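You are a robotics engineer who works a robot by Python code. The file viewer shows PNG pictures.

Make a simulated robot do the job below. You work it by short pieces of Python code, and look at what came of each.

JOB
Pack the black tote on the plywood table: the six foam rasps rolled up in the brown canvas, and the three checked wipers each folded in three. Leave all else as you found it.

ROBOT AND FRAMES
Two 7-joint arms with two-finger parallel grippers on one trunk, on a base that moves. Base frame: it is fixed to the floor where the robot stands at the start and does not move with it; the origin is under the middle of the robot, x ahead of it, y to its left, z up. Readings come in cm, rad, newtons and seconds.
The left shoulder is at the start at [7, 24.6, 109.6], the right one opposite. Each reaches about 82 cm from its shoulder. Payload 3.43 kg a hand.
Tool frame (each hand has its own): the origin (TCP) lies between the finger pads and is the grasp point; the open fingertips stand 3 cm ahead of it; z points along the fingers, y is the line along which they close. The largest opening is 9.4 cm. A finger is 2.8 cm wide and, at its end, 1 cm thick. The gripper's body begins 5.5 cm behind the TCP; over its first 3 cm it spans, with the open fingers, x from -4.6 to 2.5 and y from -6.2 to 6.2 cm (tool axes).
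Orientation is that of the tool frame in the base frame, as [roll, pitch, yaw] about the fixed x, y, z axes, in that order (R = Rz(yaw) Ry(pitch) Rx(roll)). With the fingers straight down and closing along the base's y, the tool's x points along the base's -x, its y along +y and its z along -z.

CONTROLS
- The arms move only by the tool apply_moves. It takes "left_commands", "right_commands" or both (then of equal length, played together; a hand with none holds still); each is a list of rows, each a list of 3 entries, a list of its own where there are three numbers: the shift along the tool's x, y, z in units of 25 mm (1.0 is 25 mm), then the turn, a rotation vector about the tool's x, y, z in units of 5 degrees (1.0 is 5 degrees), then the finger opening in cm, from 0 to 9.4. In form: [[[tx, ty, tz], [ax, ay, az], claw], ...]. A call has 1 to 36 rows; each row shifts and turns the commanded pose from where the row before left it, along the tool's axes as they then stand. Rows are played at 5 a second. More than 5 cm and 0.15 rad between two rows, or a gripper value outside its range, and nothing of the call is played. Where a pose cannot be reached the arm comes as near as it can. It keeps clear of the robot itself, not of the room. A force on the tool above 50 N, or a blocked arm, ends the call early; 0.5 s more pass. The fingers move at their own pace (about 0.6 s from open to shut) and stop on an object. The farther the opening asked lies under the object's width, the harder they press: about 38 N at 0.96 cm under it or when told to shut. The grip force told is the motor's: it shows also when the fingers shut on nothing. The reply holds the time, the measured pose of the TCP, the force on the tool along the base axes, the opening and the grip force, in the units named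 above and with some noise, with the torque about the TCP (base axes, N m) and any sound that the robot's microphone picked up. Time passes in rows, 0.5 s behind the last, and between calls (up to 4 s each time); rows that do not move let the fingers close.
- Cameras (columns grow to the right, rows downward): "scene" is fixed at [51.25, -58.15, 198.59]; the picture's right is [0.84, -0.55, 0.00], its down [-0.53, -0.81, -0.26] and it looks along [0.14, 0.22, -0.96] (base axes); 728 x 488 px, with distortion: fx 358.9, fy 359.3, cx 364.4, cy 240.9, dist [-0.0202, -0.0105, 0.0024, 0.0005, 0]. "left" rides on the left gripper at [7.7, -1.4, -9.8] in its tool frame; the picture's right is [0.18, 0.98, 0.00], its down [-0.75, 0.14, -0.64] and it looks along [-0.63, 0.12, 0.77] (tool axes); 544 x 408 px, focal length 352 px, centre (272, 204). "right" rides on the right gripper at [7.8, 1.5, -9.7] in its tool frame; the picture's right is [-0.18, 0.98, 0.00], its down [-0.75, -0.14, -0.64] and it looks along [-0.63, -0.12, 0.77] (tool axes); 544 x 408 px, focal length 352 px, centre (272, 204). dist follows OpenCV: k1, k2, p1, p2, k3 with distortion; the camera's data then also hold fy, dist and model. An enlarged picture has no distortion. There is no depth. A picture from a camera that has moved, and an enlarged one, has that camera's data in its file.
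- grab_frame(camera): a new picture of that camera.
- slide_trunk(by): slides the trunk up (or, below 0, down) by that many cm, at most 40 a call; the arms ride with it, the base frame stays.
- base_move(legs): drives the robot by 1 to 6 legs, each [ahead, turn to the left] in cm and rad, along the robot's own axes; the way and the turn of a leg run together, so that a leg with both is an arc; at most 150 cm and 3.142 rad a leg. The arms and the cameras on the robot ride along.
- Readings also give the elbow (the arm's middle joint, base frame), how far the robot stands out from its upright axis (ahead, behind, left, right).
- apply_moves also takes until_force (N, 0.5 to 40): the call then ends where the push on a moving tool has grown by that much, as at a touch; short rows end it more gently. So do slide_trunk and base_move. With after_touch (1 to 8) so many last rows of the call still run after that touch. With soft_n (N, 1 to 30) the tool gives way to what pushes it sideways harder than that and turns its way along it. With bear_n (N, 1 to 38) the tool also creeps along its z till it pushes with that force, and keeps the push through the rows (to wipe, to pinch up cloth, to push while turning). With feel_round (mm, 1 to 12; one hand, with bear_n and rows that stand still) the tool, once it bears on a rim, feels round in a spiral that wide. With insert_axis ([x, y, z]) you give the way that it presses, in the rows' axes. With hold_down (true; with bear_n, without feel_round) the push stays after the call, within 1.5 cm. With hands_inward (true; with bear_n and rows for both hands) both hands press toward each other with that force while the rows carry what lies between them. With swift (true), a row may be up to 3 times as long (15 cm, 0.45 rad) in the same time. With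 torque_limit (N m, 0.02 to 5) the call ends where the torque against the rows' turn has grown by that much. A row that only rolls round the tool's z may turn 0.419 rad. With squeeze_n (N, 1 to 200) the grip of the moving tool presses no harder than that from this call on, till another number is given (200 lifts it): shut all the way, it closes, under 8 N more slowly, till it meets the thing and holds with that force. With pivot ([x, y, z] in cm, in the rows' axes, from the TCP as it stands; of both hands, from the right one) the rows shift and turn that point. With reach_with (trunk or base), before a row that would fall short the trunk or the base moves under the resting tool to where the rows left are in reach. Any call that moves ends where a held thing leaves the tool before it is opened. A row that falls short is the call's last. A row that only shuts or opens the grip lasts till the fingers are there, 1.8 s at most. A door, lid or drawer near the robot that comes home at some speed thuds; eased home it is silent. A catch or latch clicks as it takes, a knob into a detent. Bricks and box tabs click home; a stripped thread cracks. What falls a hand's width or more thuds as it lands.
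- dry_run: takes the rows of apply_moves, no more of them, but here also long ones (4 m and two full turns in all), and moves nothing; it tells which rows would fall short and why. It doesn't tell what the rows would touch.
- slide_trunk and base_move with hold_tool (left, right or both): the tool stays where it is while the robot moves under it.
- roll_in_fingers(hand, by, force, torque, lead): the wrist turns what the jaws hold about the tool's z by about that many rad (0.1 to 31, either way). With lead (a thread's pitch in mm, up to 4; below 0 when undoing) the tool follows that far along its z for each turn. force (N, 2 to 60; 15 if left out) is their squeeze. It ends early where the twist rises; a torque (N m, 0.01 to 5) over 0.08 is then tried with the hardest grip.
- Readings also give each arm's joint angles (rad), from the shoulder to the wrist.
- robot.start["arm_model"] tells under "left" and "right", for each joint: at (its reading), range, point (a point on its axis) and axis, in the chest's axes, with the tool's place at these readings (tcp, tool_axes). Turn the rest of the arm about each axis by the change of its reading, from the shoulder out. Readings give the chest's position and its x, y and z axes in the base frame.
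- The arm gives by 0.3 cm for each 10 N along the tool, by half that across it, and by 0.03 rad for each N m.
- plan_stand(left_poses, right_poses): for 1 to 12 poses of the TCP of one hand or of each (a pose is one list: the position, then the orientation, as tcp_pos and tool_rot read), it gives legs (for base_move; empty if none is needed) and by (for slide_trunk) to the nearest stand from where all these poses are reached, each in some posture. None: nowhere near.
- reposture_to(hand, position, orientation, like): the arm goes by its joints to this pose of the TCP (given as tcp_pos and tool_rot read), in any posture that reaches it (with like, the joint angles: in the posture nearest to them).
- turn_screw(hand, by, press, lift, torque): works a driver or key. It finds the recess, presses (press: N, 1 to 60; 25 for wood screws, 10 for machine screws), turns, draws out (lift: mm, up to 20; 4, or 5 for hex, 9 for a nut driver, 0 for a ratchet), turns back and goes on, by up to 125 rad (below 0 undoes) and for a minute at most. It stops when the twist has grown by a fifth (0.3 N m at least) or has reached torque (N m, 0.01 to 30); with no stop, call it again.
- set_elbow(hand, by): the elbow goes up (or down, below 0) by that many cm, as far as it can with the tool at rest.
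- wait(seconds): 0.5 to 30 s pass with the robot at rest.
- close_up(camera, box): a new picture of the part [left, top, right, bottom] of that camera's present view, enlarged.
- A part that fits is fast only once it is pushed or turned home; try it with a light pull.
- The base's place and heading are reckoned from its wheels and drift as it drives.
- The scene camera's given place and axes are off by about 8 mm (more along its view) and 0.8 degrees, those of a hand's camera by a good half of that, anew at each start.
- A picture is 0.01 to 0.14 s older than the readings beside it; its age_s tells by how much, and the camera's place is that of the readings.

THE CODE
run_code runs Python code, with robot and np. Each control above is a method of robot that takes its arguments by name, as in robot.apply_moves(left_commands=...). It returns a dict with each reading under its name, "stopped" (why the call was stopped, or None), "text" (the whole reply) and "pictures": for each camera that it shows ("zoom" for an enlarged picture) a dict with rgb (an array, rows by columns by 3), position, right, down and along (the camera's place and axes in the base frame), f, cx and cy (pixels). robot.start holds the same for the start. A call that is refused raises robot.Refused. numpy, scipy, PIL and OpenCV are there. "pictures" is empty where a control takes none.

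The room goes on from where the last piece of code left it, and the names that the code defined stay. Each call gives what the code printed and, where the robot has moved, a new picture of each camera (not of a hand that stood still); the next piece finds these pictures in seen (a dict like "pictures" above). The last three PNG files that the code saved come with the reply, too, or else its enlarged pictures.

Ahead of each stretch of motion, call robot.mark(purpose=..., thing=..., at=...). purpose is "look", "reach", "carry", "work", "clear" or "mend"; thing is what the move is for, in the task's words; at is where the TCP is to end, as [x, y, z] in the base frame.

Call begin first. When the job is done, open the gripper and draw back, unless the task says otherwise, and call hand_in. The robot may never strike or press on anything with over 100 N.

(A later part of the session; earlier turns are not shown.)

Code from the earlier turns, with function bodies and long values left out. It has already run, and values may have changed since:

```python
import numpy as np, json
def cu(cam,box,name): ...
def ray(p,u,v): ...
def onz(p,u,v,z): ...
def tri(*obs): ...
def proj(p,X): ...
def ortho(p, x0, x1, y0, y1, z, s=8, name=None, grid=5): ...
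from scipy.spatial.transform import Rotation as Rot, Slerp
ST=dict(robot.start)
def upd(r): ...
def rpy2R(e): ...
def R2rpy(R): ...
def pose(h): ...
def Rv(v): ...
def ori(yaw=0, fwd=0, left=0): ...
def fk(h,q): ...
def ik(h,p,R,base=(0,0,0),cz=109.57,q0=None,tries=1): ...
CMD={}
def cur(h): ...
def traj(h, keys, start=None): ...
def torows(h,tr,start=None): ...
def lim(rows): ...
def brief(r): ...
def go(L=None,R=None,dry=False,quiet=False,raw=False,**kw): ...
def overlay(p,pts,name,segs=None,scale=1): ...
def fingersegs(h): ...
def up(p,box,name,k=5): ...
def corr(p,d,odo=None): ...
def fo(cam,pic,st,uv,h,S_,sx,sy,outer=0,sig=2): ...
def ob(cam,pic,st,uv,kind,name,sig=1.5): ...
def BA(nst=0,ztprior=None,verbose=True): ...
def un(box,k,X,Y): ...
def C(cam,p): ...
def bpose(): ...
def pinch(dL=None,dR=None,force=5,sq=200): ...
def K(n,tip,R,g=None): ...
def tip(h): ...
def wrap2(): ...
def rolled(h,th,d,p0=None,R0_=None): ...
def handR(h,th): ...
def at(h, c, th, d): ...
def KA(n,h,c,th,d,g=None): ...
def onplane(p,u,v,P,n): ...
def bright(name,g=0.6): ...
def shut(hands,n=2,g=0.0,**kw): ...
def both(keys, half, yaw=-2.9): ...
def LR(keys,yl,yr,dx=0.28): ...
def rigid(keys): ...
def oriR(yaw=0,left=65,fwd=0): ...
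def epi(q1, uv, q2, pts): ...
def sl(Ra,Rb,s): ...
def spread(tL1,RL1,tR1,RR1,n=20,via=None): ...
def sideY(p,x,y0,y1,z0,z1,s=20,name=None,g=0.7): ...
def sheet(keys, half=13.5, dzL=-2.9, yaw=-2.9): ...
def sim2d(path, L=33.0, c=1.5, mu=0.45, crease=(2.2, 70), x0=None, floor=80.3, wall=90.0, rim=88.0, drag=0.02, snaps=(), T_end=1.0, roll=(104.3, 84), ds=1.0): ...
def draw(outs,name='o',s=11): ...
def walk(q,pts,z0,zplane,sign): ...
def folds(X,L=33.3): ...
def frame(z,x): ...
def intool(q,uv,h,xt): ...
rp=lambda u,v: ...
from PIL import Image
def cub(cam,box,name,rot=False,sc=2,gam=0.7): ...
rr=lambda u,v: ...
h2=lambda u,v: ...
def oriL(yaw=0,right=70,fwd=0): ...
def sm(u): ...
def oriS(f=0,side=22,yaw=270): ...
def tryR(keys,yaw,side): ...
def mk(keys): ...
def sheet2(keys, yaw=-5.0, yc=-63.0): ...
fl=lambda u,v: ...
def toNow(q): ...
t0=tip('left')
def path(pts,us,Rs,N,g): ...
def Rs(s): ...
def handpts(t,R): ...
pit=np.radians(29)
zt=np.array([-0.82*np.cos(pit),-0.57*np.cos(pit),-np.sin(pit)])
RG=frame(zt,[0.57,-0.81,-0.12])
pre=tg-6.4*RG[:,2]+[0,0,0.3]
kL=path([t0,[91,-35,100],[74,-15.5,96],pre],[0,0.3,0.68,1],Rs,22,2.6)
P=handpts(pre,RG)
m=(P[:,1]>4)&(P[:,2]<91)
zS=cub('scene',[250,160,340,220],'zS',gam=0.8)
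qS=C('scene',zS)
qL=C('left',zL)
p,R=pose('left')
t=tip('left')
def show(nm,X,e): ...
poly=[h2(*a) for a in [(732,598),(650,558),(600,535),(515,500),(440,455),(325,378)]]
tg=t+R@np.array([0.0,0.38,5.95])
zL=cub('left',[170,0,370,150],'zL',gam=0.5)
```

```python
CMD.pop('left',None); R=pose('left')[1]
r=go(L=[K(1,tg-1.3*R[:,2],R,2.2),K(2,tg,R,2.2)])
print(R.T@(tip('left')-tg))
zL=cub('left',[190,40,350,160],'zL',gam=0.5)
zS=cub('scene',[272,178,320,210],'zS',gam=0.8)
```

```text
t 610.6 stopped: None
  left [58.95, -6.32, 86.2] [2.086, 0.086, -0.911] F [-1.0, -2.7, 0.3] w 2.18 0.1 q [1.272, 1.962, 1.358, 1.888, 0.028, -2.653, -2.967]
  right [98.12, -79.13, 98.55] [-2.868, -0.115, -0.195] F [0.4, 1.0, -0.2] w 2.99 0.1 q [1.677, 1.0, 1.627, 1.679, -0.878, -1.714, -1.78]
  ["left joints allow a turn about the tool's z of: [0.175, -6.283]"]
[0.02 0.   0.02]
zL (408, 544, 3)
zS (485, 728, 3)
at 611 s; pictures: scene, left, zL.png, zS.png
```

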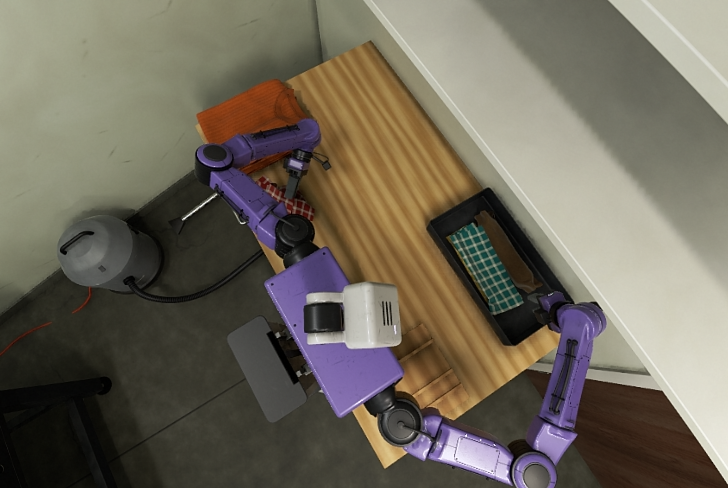

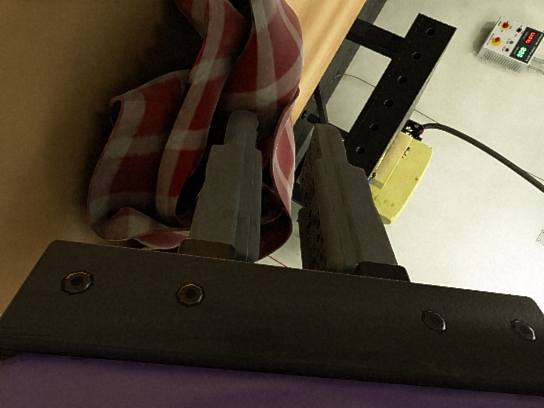

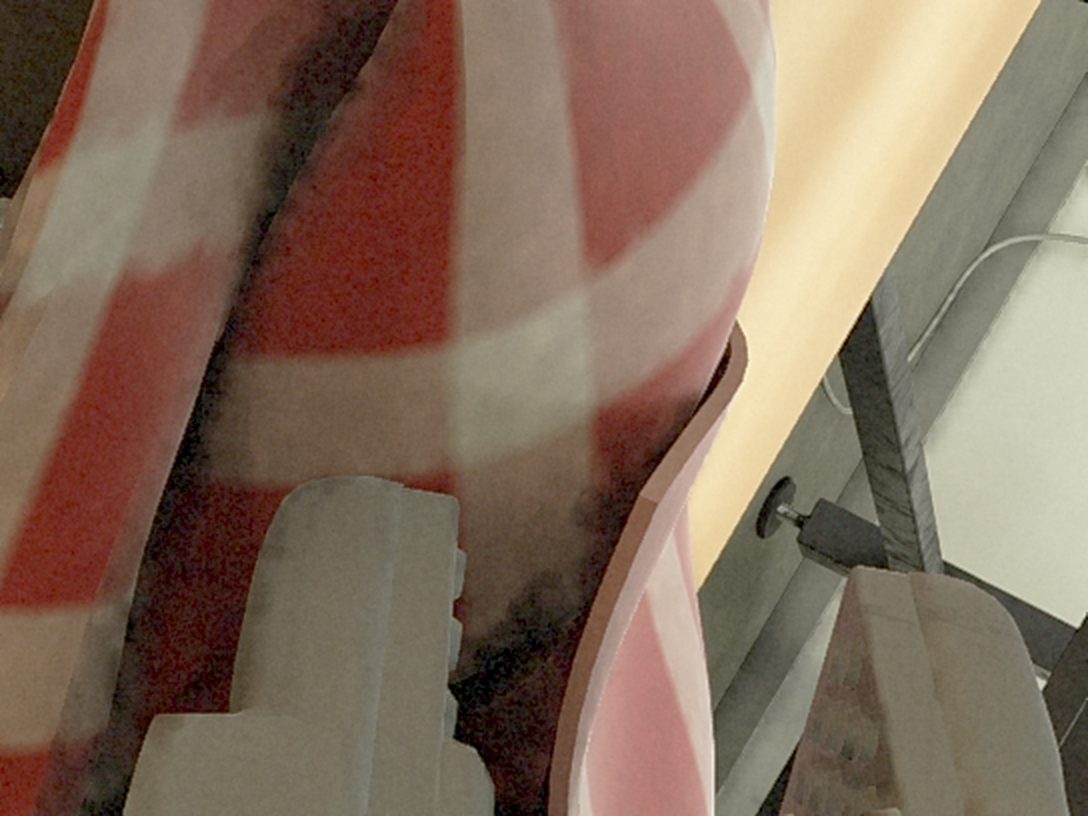

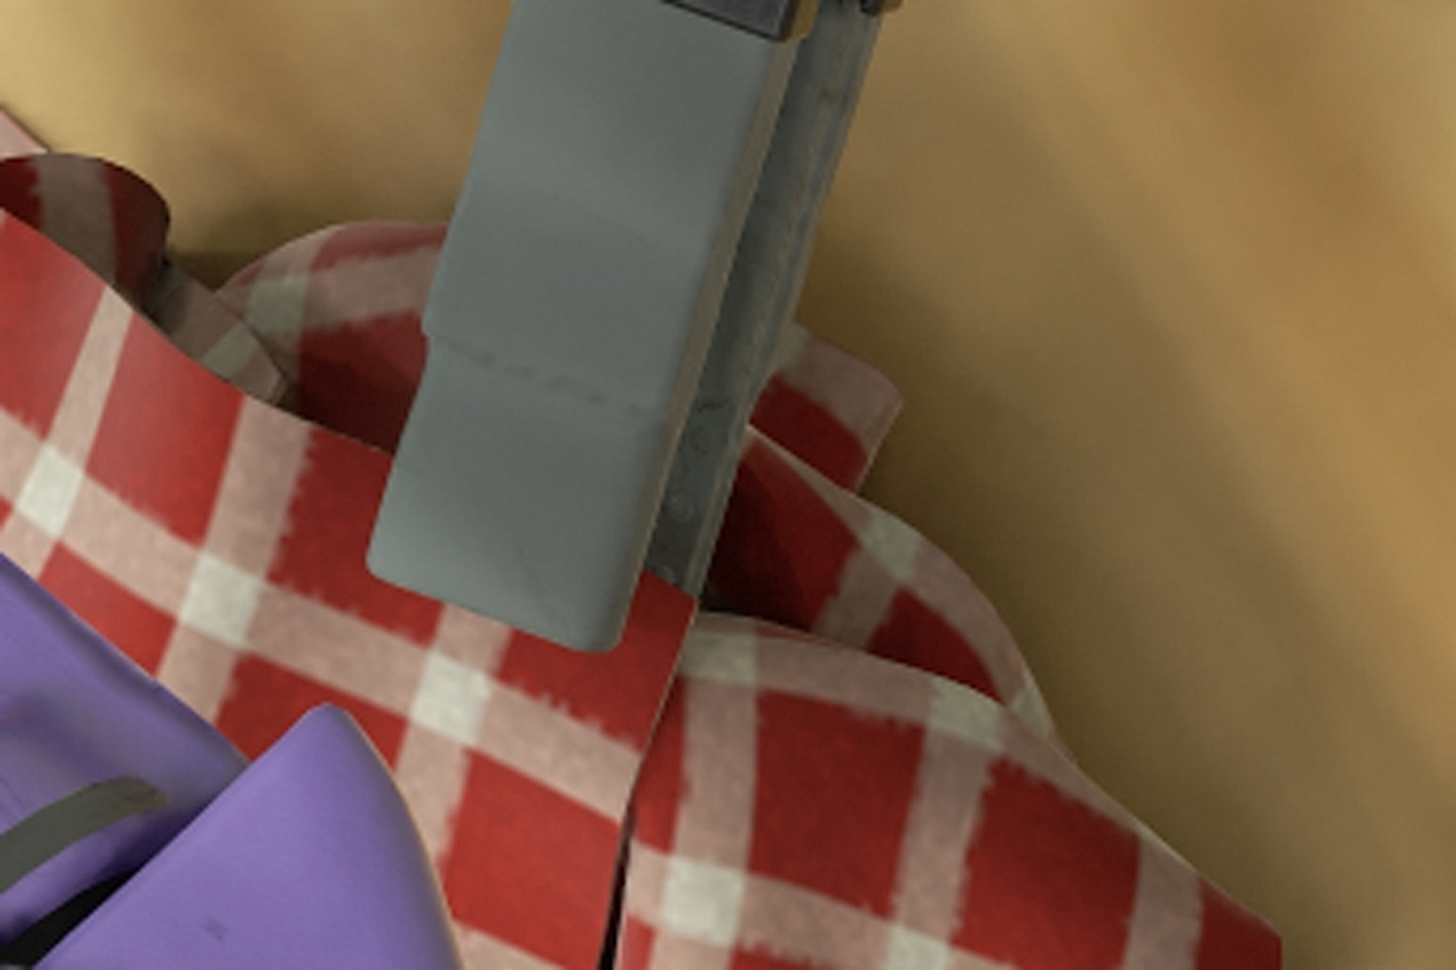

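```python
shut(['left'],n=2)
if ST['left_gripper_force']<30: shut(['left'],n=1)
RGm=cur('left')[1]; t0=tip('left'); Rt=Rot.from_matrix(RGm@ori(-233).T).as_rotvec()
def Rs2(s): return Rv(Rt*(1-sm(s/0.8)))@ori(-233+(233-90)*(0.5*s+0.5*sm(s)))
kL=path([t0,[59.5,-8,94],[66,-17,109],[75,-35,121]],[0,0.22,0.58,1],Rs2,26,0)
RR0=cur('right')[1]; tR0=tip('right')
kR=path([tR0,[91,-70,98],[78.5,-55,96.5]],[0,0.5,1],lambda s:sl(RR0,oriR(12,72),sm(s)),26,3.0)
go(L=kL,R=kR,dry=True)
print(min(handpts(k[1]+3*k[2][:,2],k[2])[:,2].min() for k in kR))
```

```text
[('left', 0.18, 38.3, [-1.0, -2.7, 0.4])] None
{'left_commands': array([2.19, 0.14]), 'right_commands': array([1.67, 0.1 ])} 26 left hand would fall short: row 16, 17, 18, 19, 20, 21, 22, 23, 24, 25, 26 (row 16: joint 3, 6 at its end (1 is at the shoulder); short by 2.3 cm and 0.122 rad; another posture of the arm reaches the last pose; with reach_with the robot looks for a place from which the rows are in reach)
90.92355287887843
at 612 s; pictures: scene, left
```

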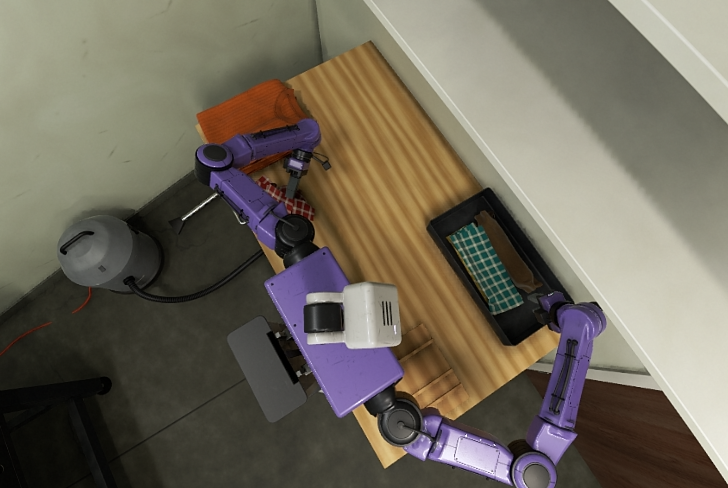

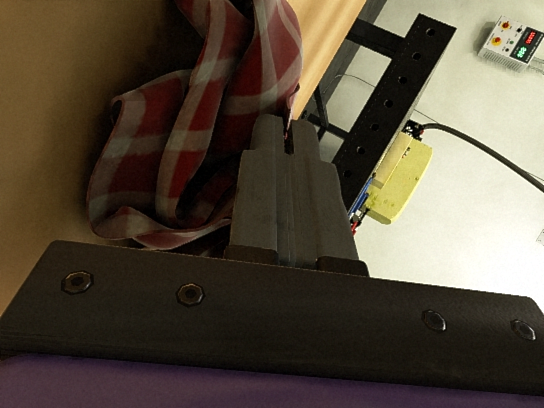

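```python
def mkL(tt,pts,us,N=26,ys=1.0,yawf=-90):
    def Rs2(s): 
        u=min(s/tt,1); u=0.6*u+0.4*sm(u); y=min(s/ys,1)
        return Rv(Rt*(1-u))@ori(-233+(233+yawf)*(0.5*y+0.5*sm(y)))
    return path(pts,us,Rs2,N,0)
for tt,pts,us in [(0.5,[t0,[60.5,-8.5,92],[68,-20,105],[75,-35,121]],[0,0.25,0.6,1]),(0.45,[t0,[61,-9,91.5],[69,-23,104],[75,-35,121]],[0,0.25,0.6,1])]:
    kL=mkL(tt,pts,us,28); go(L=kL,dry=True)
```

```text
{'left_commands': array([2.16, 0.13])} 28 left hand would fall short: row 13, 14, 21, 22, 23, 24, 25, 26, 27, 28 (row 13: joint 4 at its end (1 is at the shoulder); short by 2.0 cm and 0.122 rad; another posture of the arm reaches the last pose; with reach_with the robot looks for a place from which the rows are in reach)
{'left_commands': array([2.29, 0.14])} 28 left hand would fall short: row 11, 12, 13, 14, 16, 23, 24, 25, 26, 27, 28 (row 11: joint 4 at its end (1 is at the shoulder); short by 1.7 cm and 0.105 rad; another posture of the arm reaches the last pose; with reach_with the robot looks for a place from which the rows are in reach)
at 612 s; pictures: scene
```

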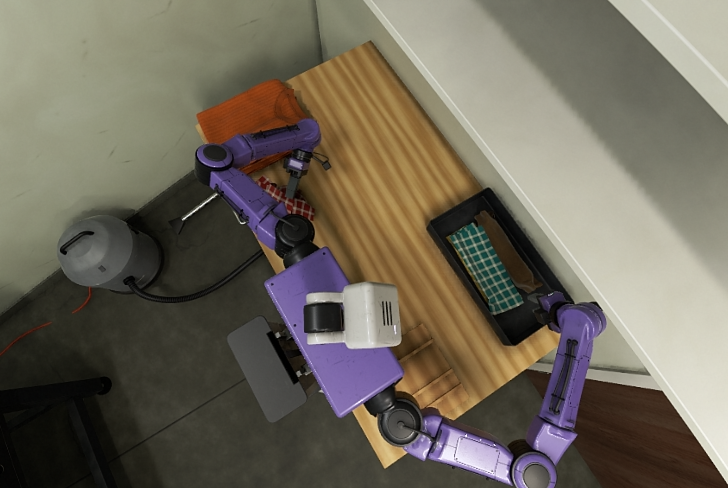

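```python
def mkL(tt,pts,us,N=26,ys=1.0,yawf=-90,f=12):
    def Rs2(s): 
        u=min(s/tt,1); u=0.6*u+0.4*sm(u); y=min(s/ys,1)
        return Rv([0,-np.radians(f)*sm((s-0.45)/0.55),0])@Rv(Rt*(1-u))@ori(-233+(233+yawf)*(0.5*y+0.5*sm(y)))
    return path(pts,us,Rs2,N,0)
for f in(0,8,14):
  for tt,pts,us in [(0.55,[t0,[63,-8,92],[75,-17,104],[77,-35,121]],[0,0.22,0.58,1])]:
    kL=mkL(tt,pts,us,28,f=f); go(L=kL,dry=True)
```

```text
{'left_commands': array([2.24, 0.13])} 28 left hand would fall short: row 19 (row 19: joint 6 at its end (1 is at the shoulder); short by 1.9 cm and 0.105 rad; another posture of the arm reaches the last pose; with reach_with the robot looks for a place from which the rows are in reach)
{'left_commands': array([2.24, 0.13])} 28 every row is in reach
{'left_commands': array([2.24, 0.13])} 28 every row is in reach
at 612 s; pictures: scene
```

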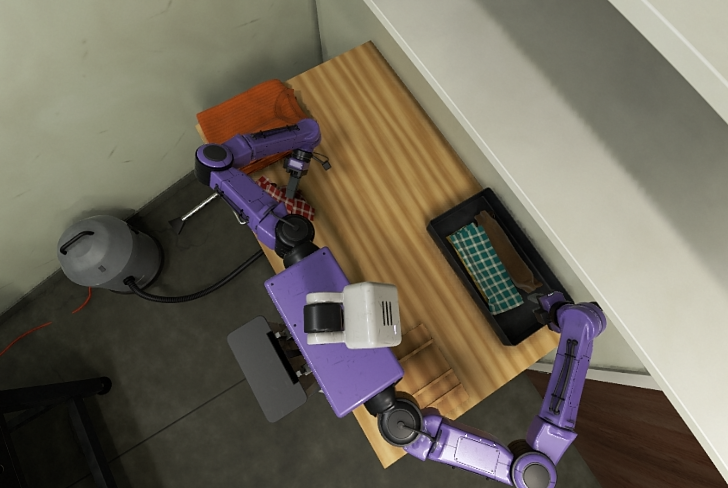

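```python
kL=mkL(0.55,[t0,[63,-8,92],[75,-17,104],[77,-35,121]],[0,0.22,0.58,1],28,f=10)
kR=path([tR0,[91,-70,98],[79.5,-55,96.5]],[0,0.5,1],lambda s:sl(RR0,oriR(10,72),sm(s)),28,3.0)
for k in kL[:6]:
    P=handpts(k[1]+3*k[2][:,2],k[2]); m=(P[:,1]>5)&(P[:,2]<90); print(P[m].round(1).tolist(),end=' ')
P=np.vstack([handpts(k[1]+3*k[2][:,2],k[2]) for k in kL]); print(P[P[:,2]>146][:,0].max())
robot.mark(purpose='carry',thing='red checked wiper, lifted to hang',at=[76.5,-35,124])
r=go(L=kL,R=kR)
zS=cub('scene',[335,165,455,245],'zS')
zL=cub('left',[120,0,420,225],'zL')
zR=cub('right',[100,0,460,270],'zR',rot=True)
```

```text
[] [] [] [] [] [] 78.56764020289286
t 617.9 stopped: None
  left [76.4, -35.2, 123.88] [2.969, -0.004, 1.569] F [-0.2, -0.9, 0.4] w 0.18 37.9 q [2.574, 0.93, 1.534, 1.951, 0.175, -2.546, 0.625]
  right [79.71, -57.76, 97.53] [-3.136, 1.262, -1.387] F [1.3, 3.2, 1.1] w 2.99 0.1 q [1.41, 1.105, 1.534, 2.194, -0.316, -0.801, -1.147]
  ["left joints allow a turn about the tool's z of: [4.014, -2.618]", "right joints allow a turn about the tool's z of: [5.236, -2.443]"]
zS (485, 728, 3)
zL (408, 544, 3)
zR (408, 544, 3)
at 619 s; pictures: scene, right, left, zS.png, zL.png, zR.png
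```

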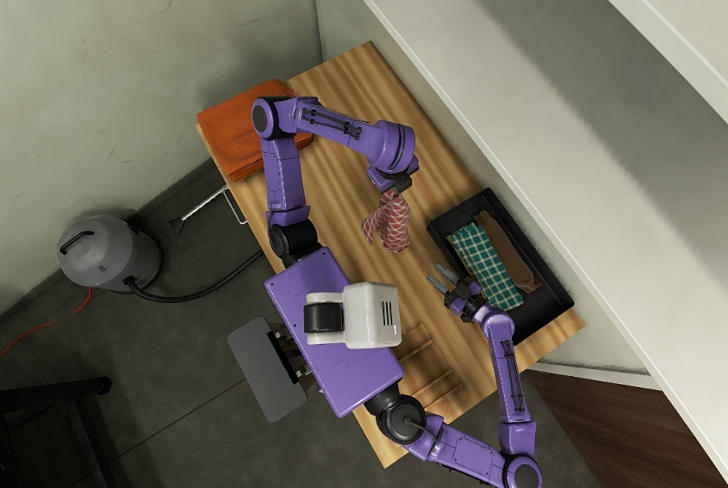

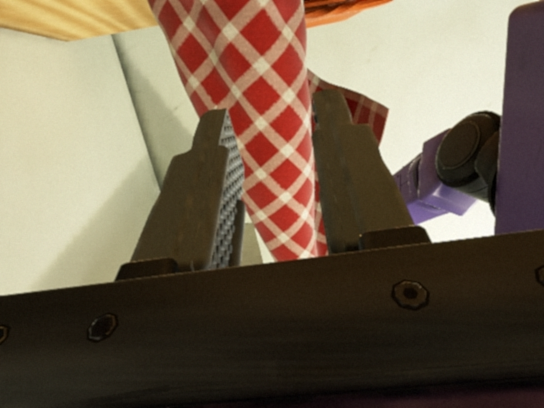

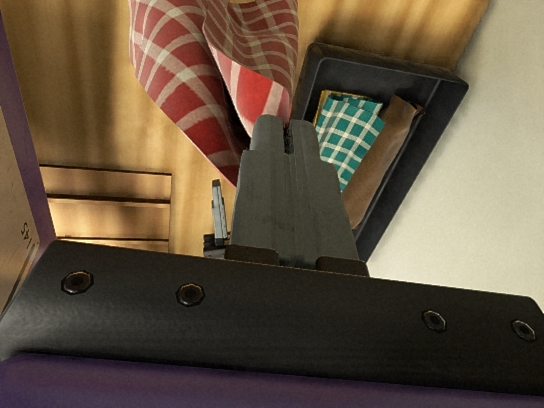

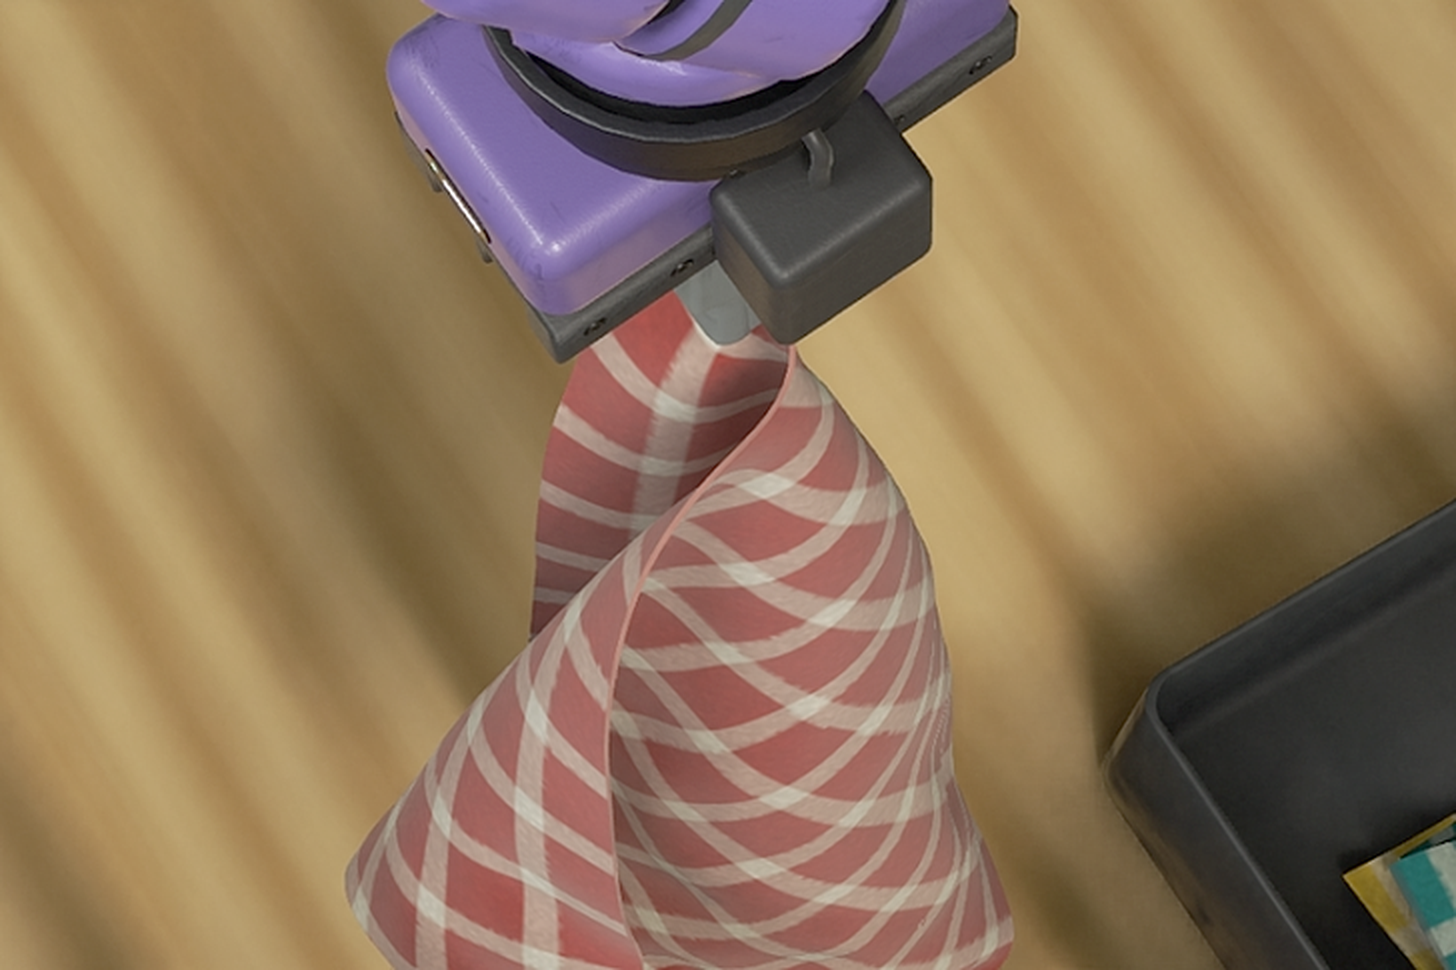

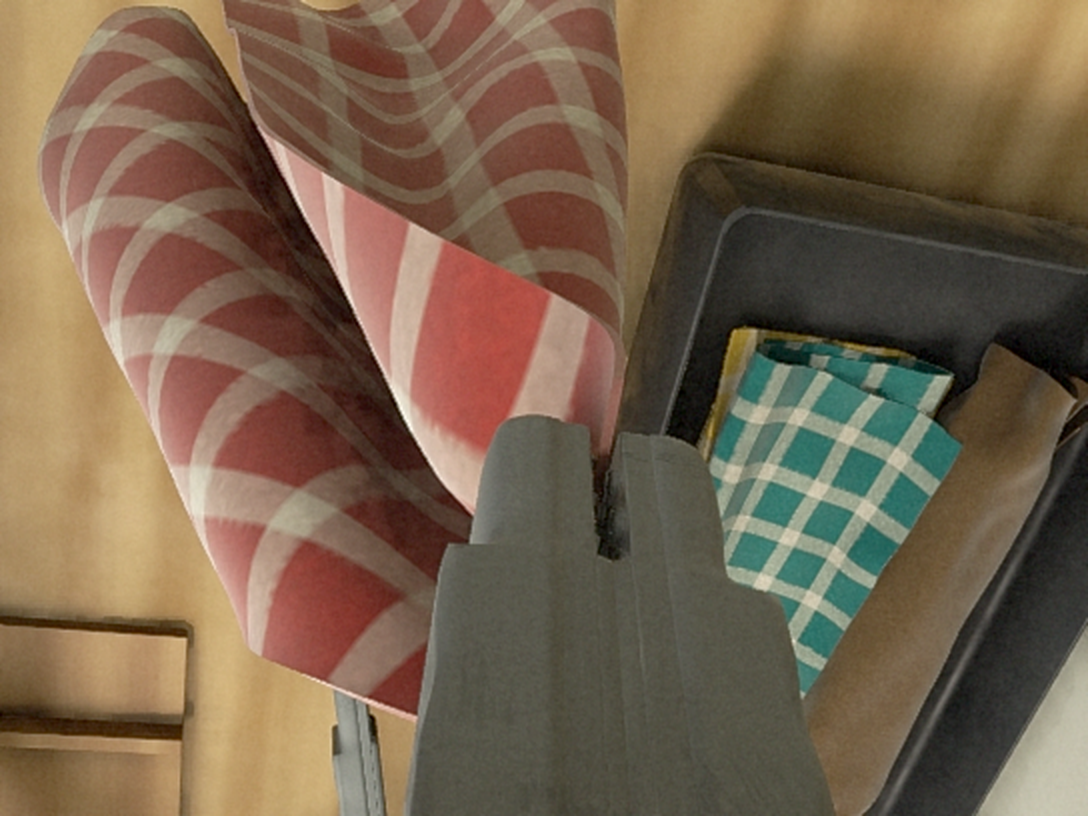

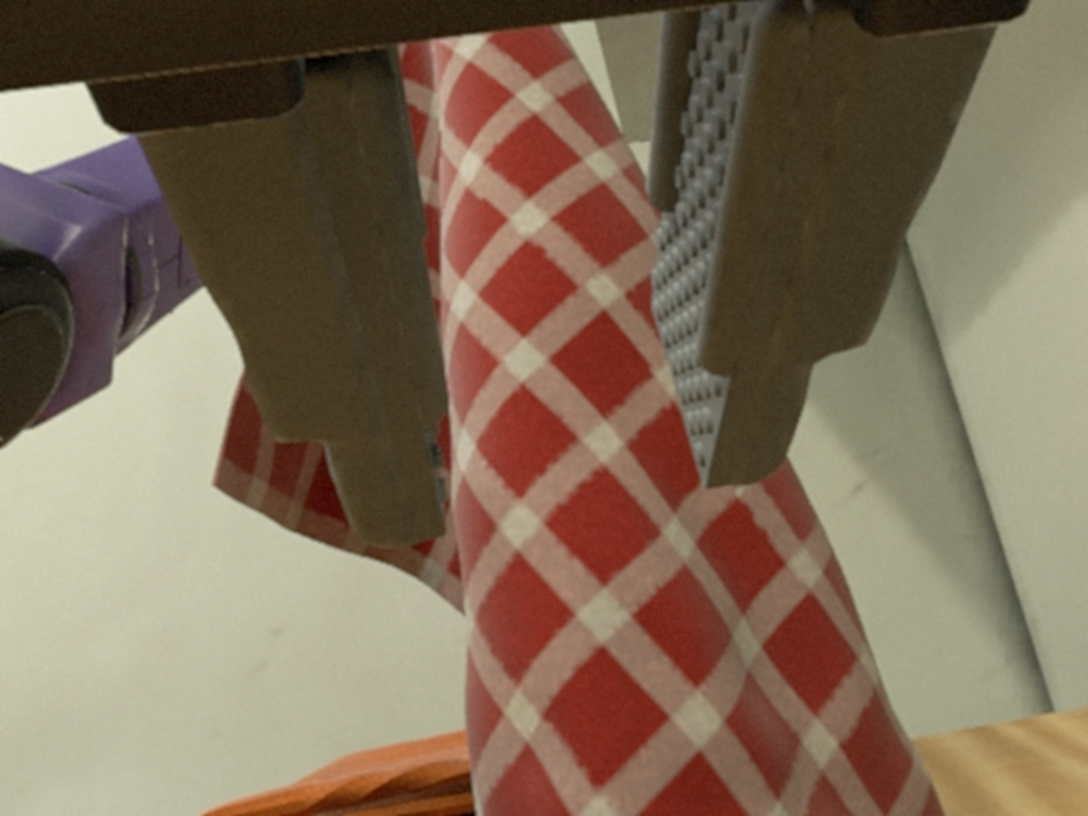

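```python
zS=cub('scene',[340,190,445,260],'zS')
zR2=cub('right',[290,40,410,130],'zR2',rot=True,gam=0.55)
zL=cub('left',[110,0,310,150],'zL')
```

```text
zS (485, 728, 3)
zR2 (408, 544, 3)
zL (408, 544, 3)
at 624 s; pictures: zS.png, zR2.png, zL.png
```

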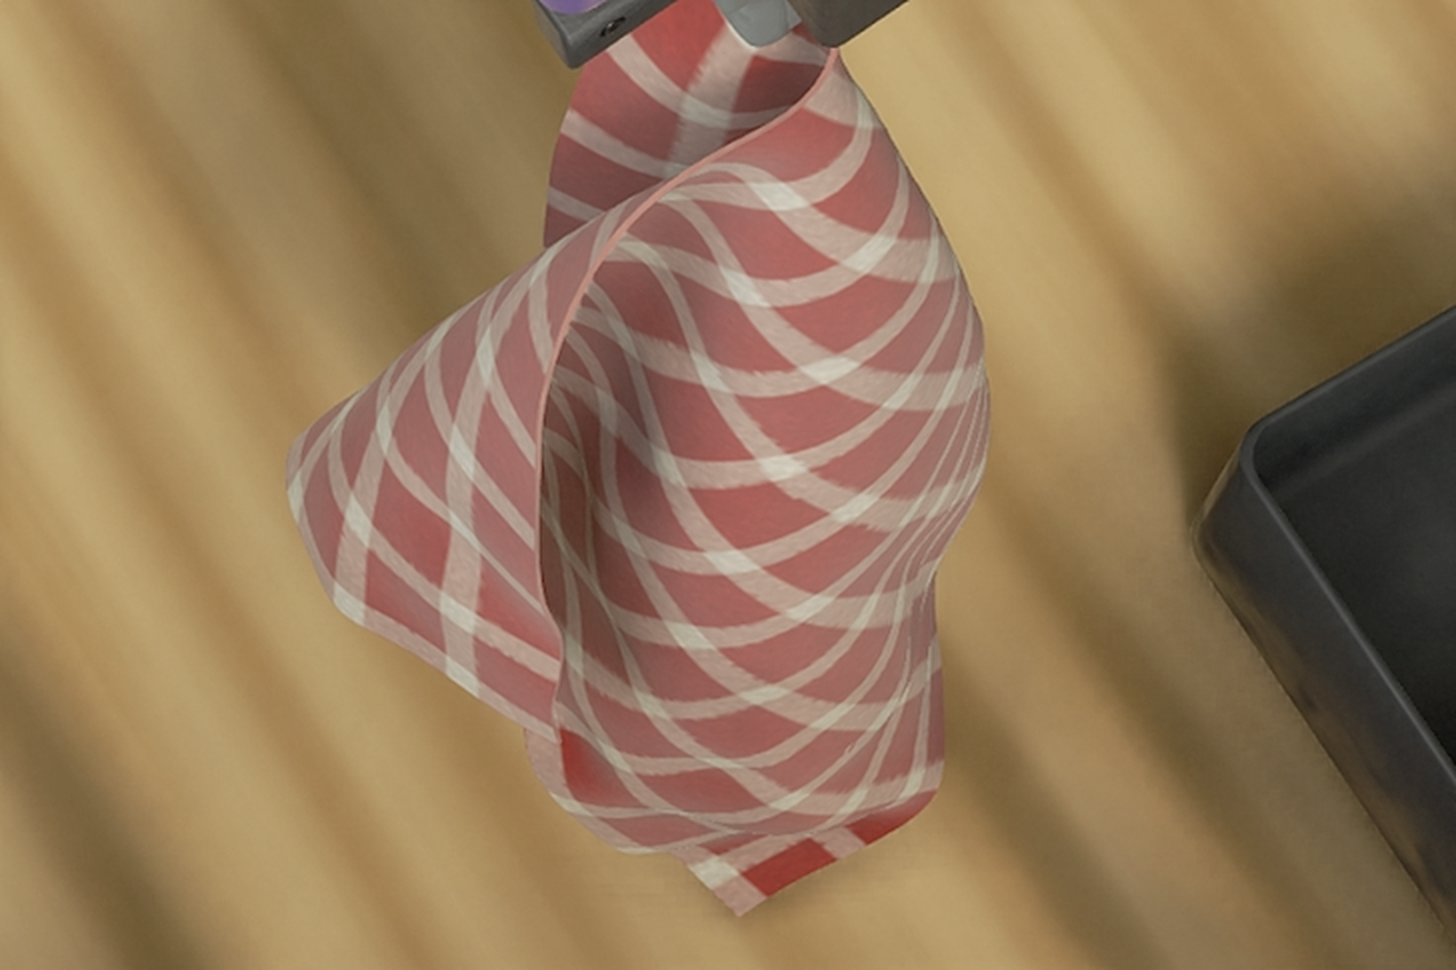

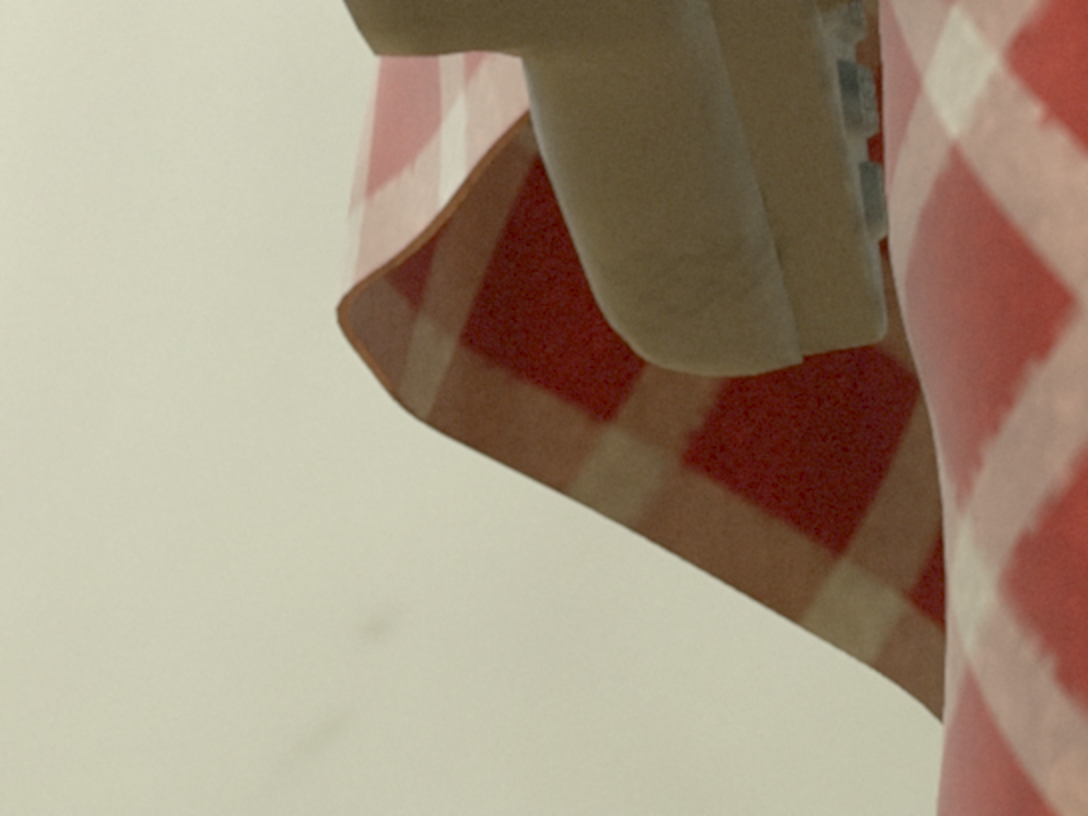

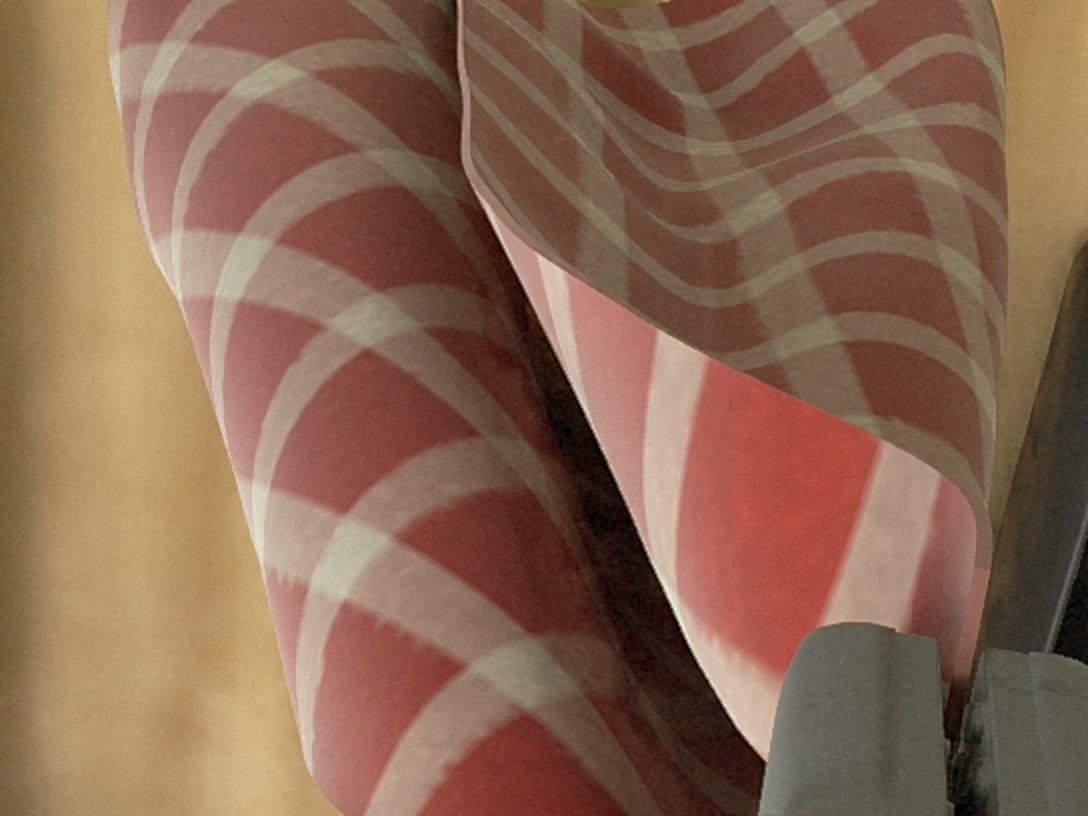

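```python
zS=cub('scene',[340,190,445,260],'zS')
zR=cub('right',[170,0,450,210],'zR',rot=True,gam=0.6)
zL=cub('left',[100,0,340,180],'zL')
```

```text
zS (485, 728, 3)
zR (408, 544, 3)
zL (408, 544, 3)
at 626 s; pictures: zS.png, zR.png, zL.png
```

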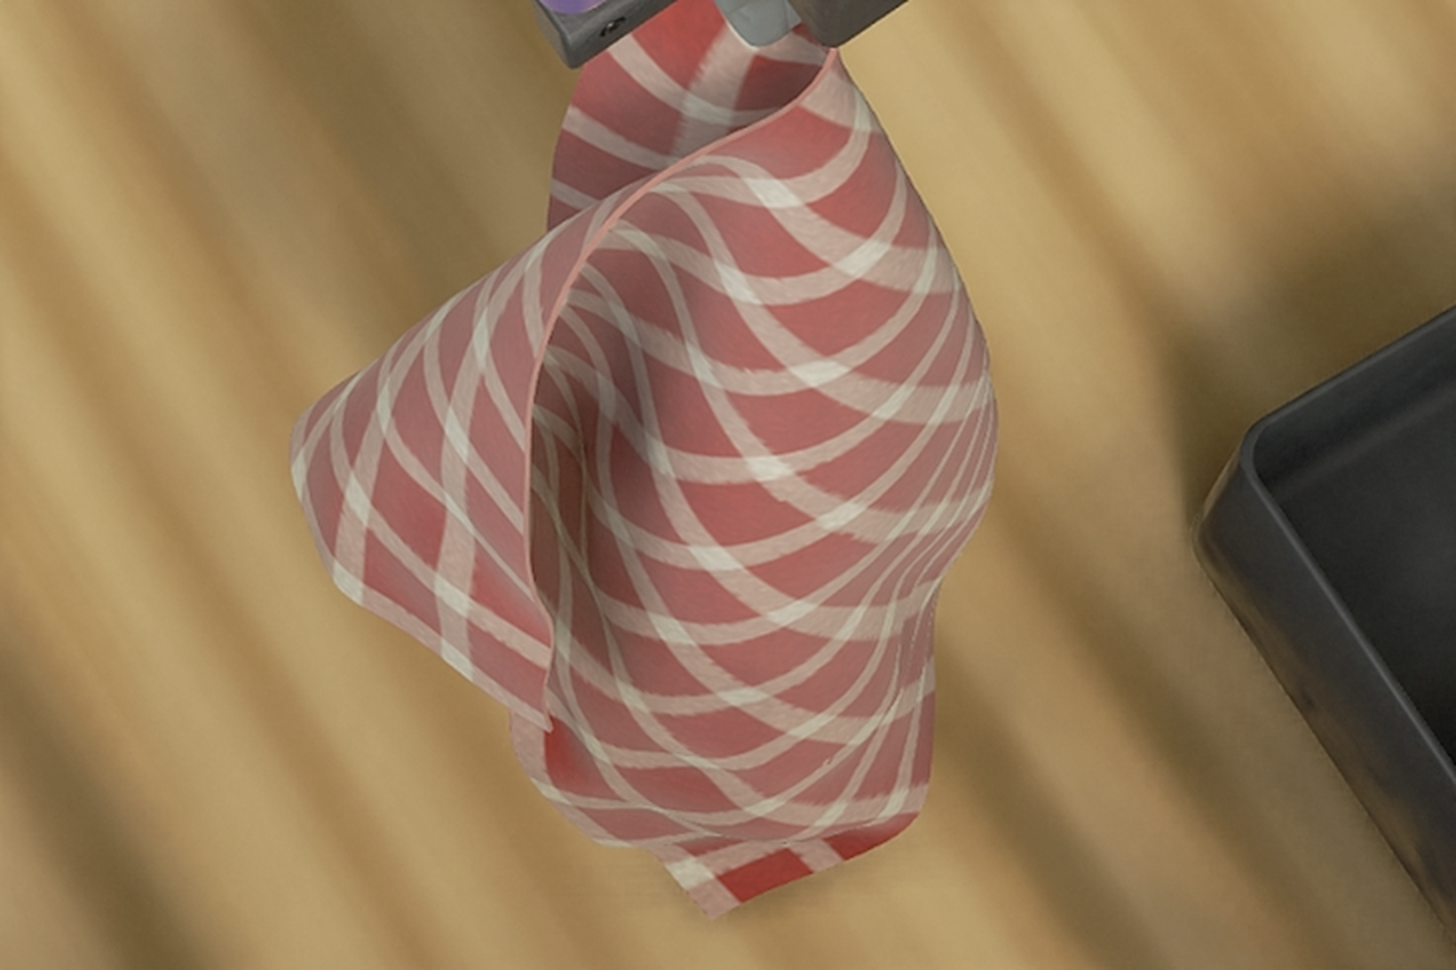

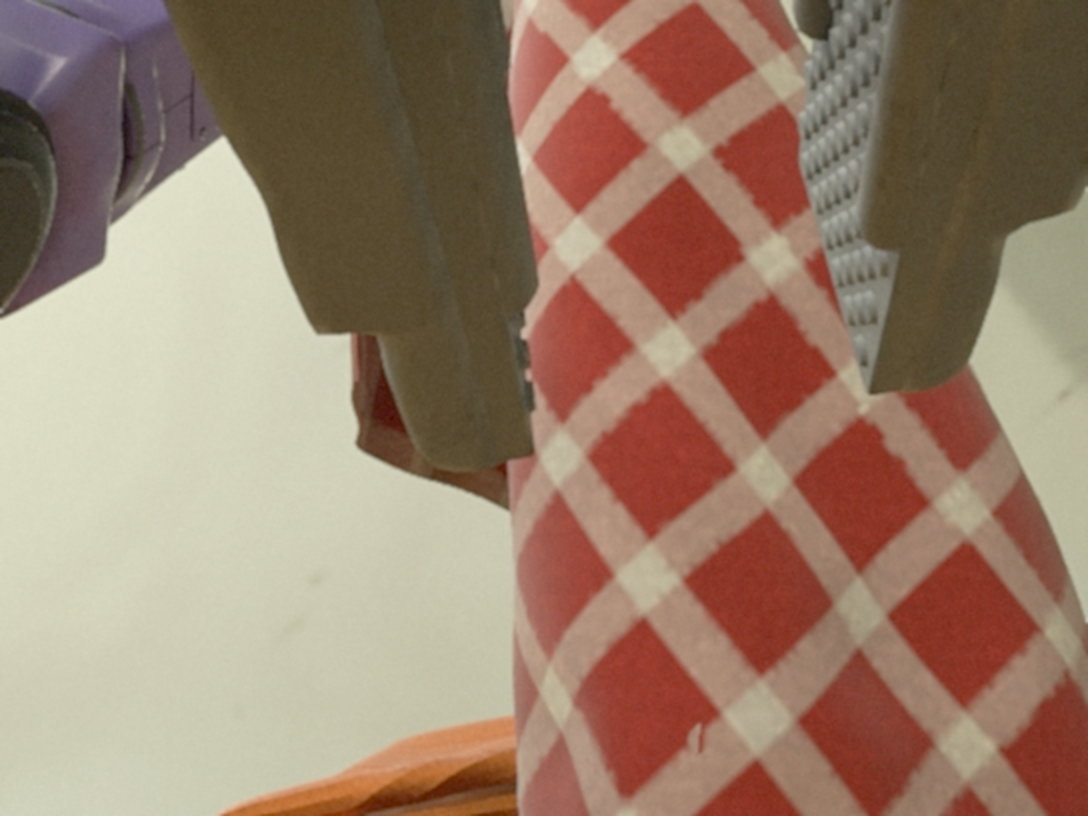

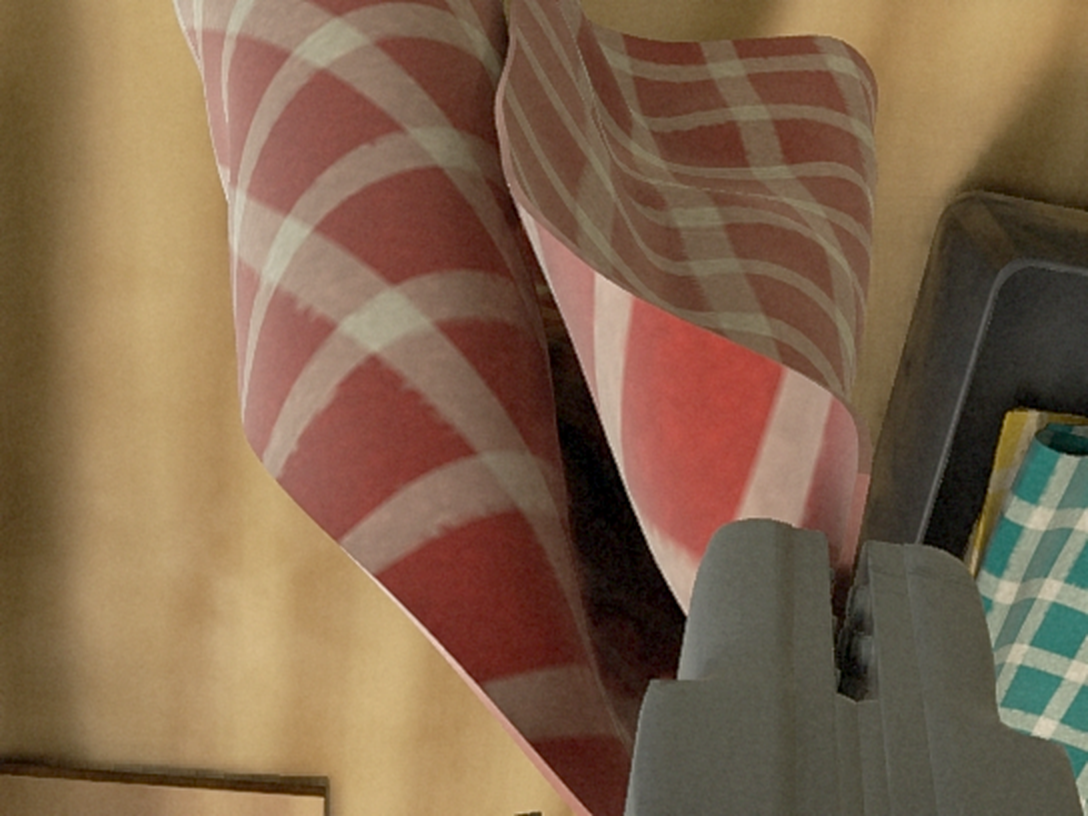

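```python
upd(robot.wait(seconds=6))
ims=[]
for i in range(6):
    p=robot.close_up(camera='right',box=[240,20,440,170])['pictures']['zoom']; ims.append(np.rot90(p['rgb'],2)); 
    if i<5: upd(robot.wait(seconds=0.5))
Image.fromarray(np.vstack([np.hstack(ims[:3]),np.hstack(ims[3:])])).save('seq.png')
zS=cub('scene',[340,190,445,260],'zS')
```

```text
zS (485, 728, 3)
at 636 s; pictures: scene, seq.png, zS.png
```

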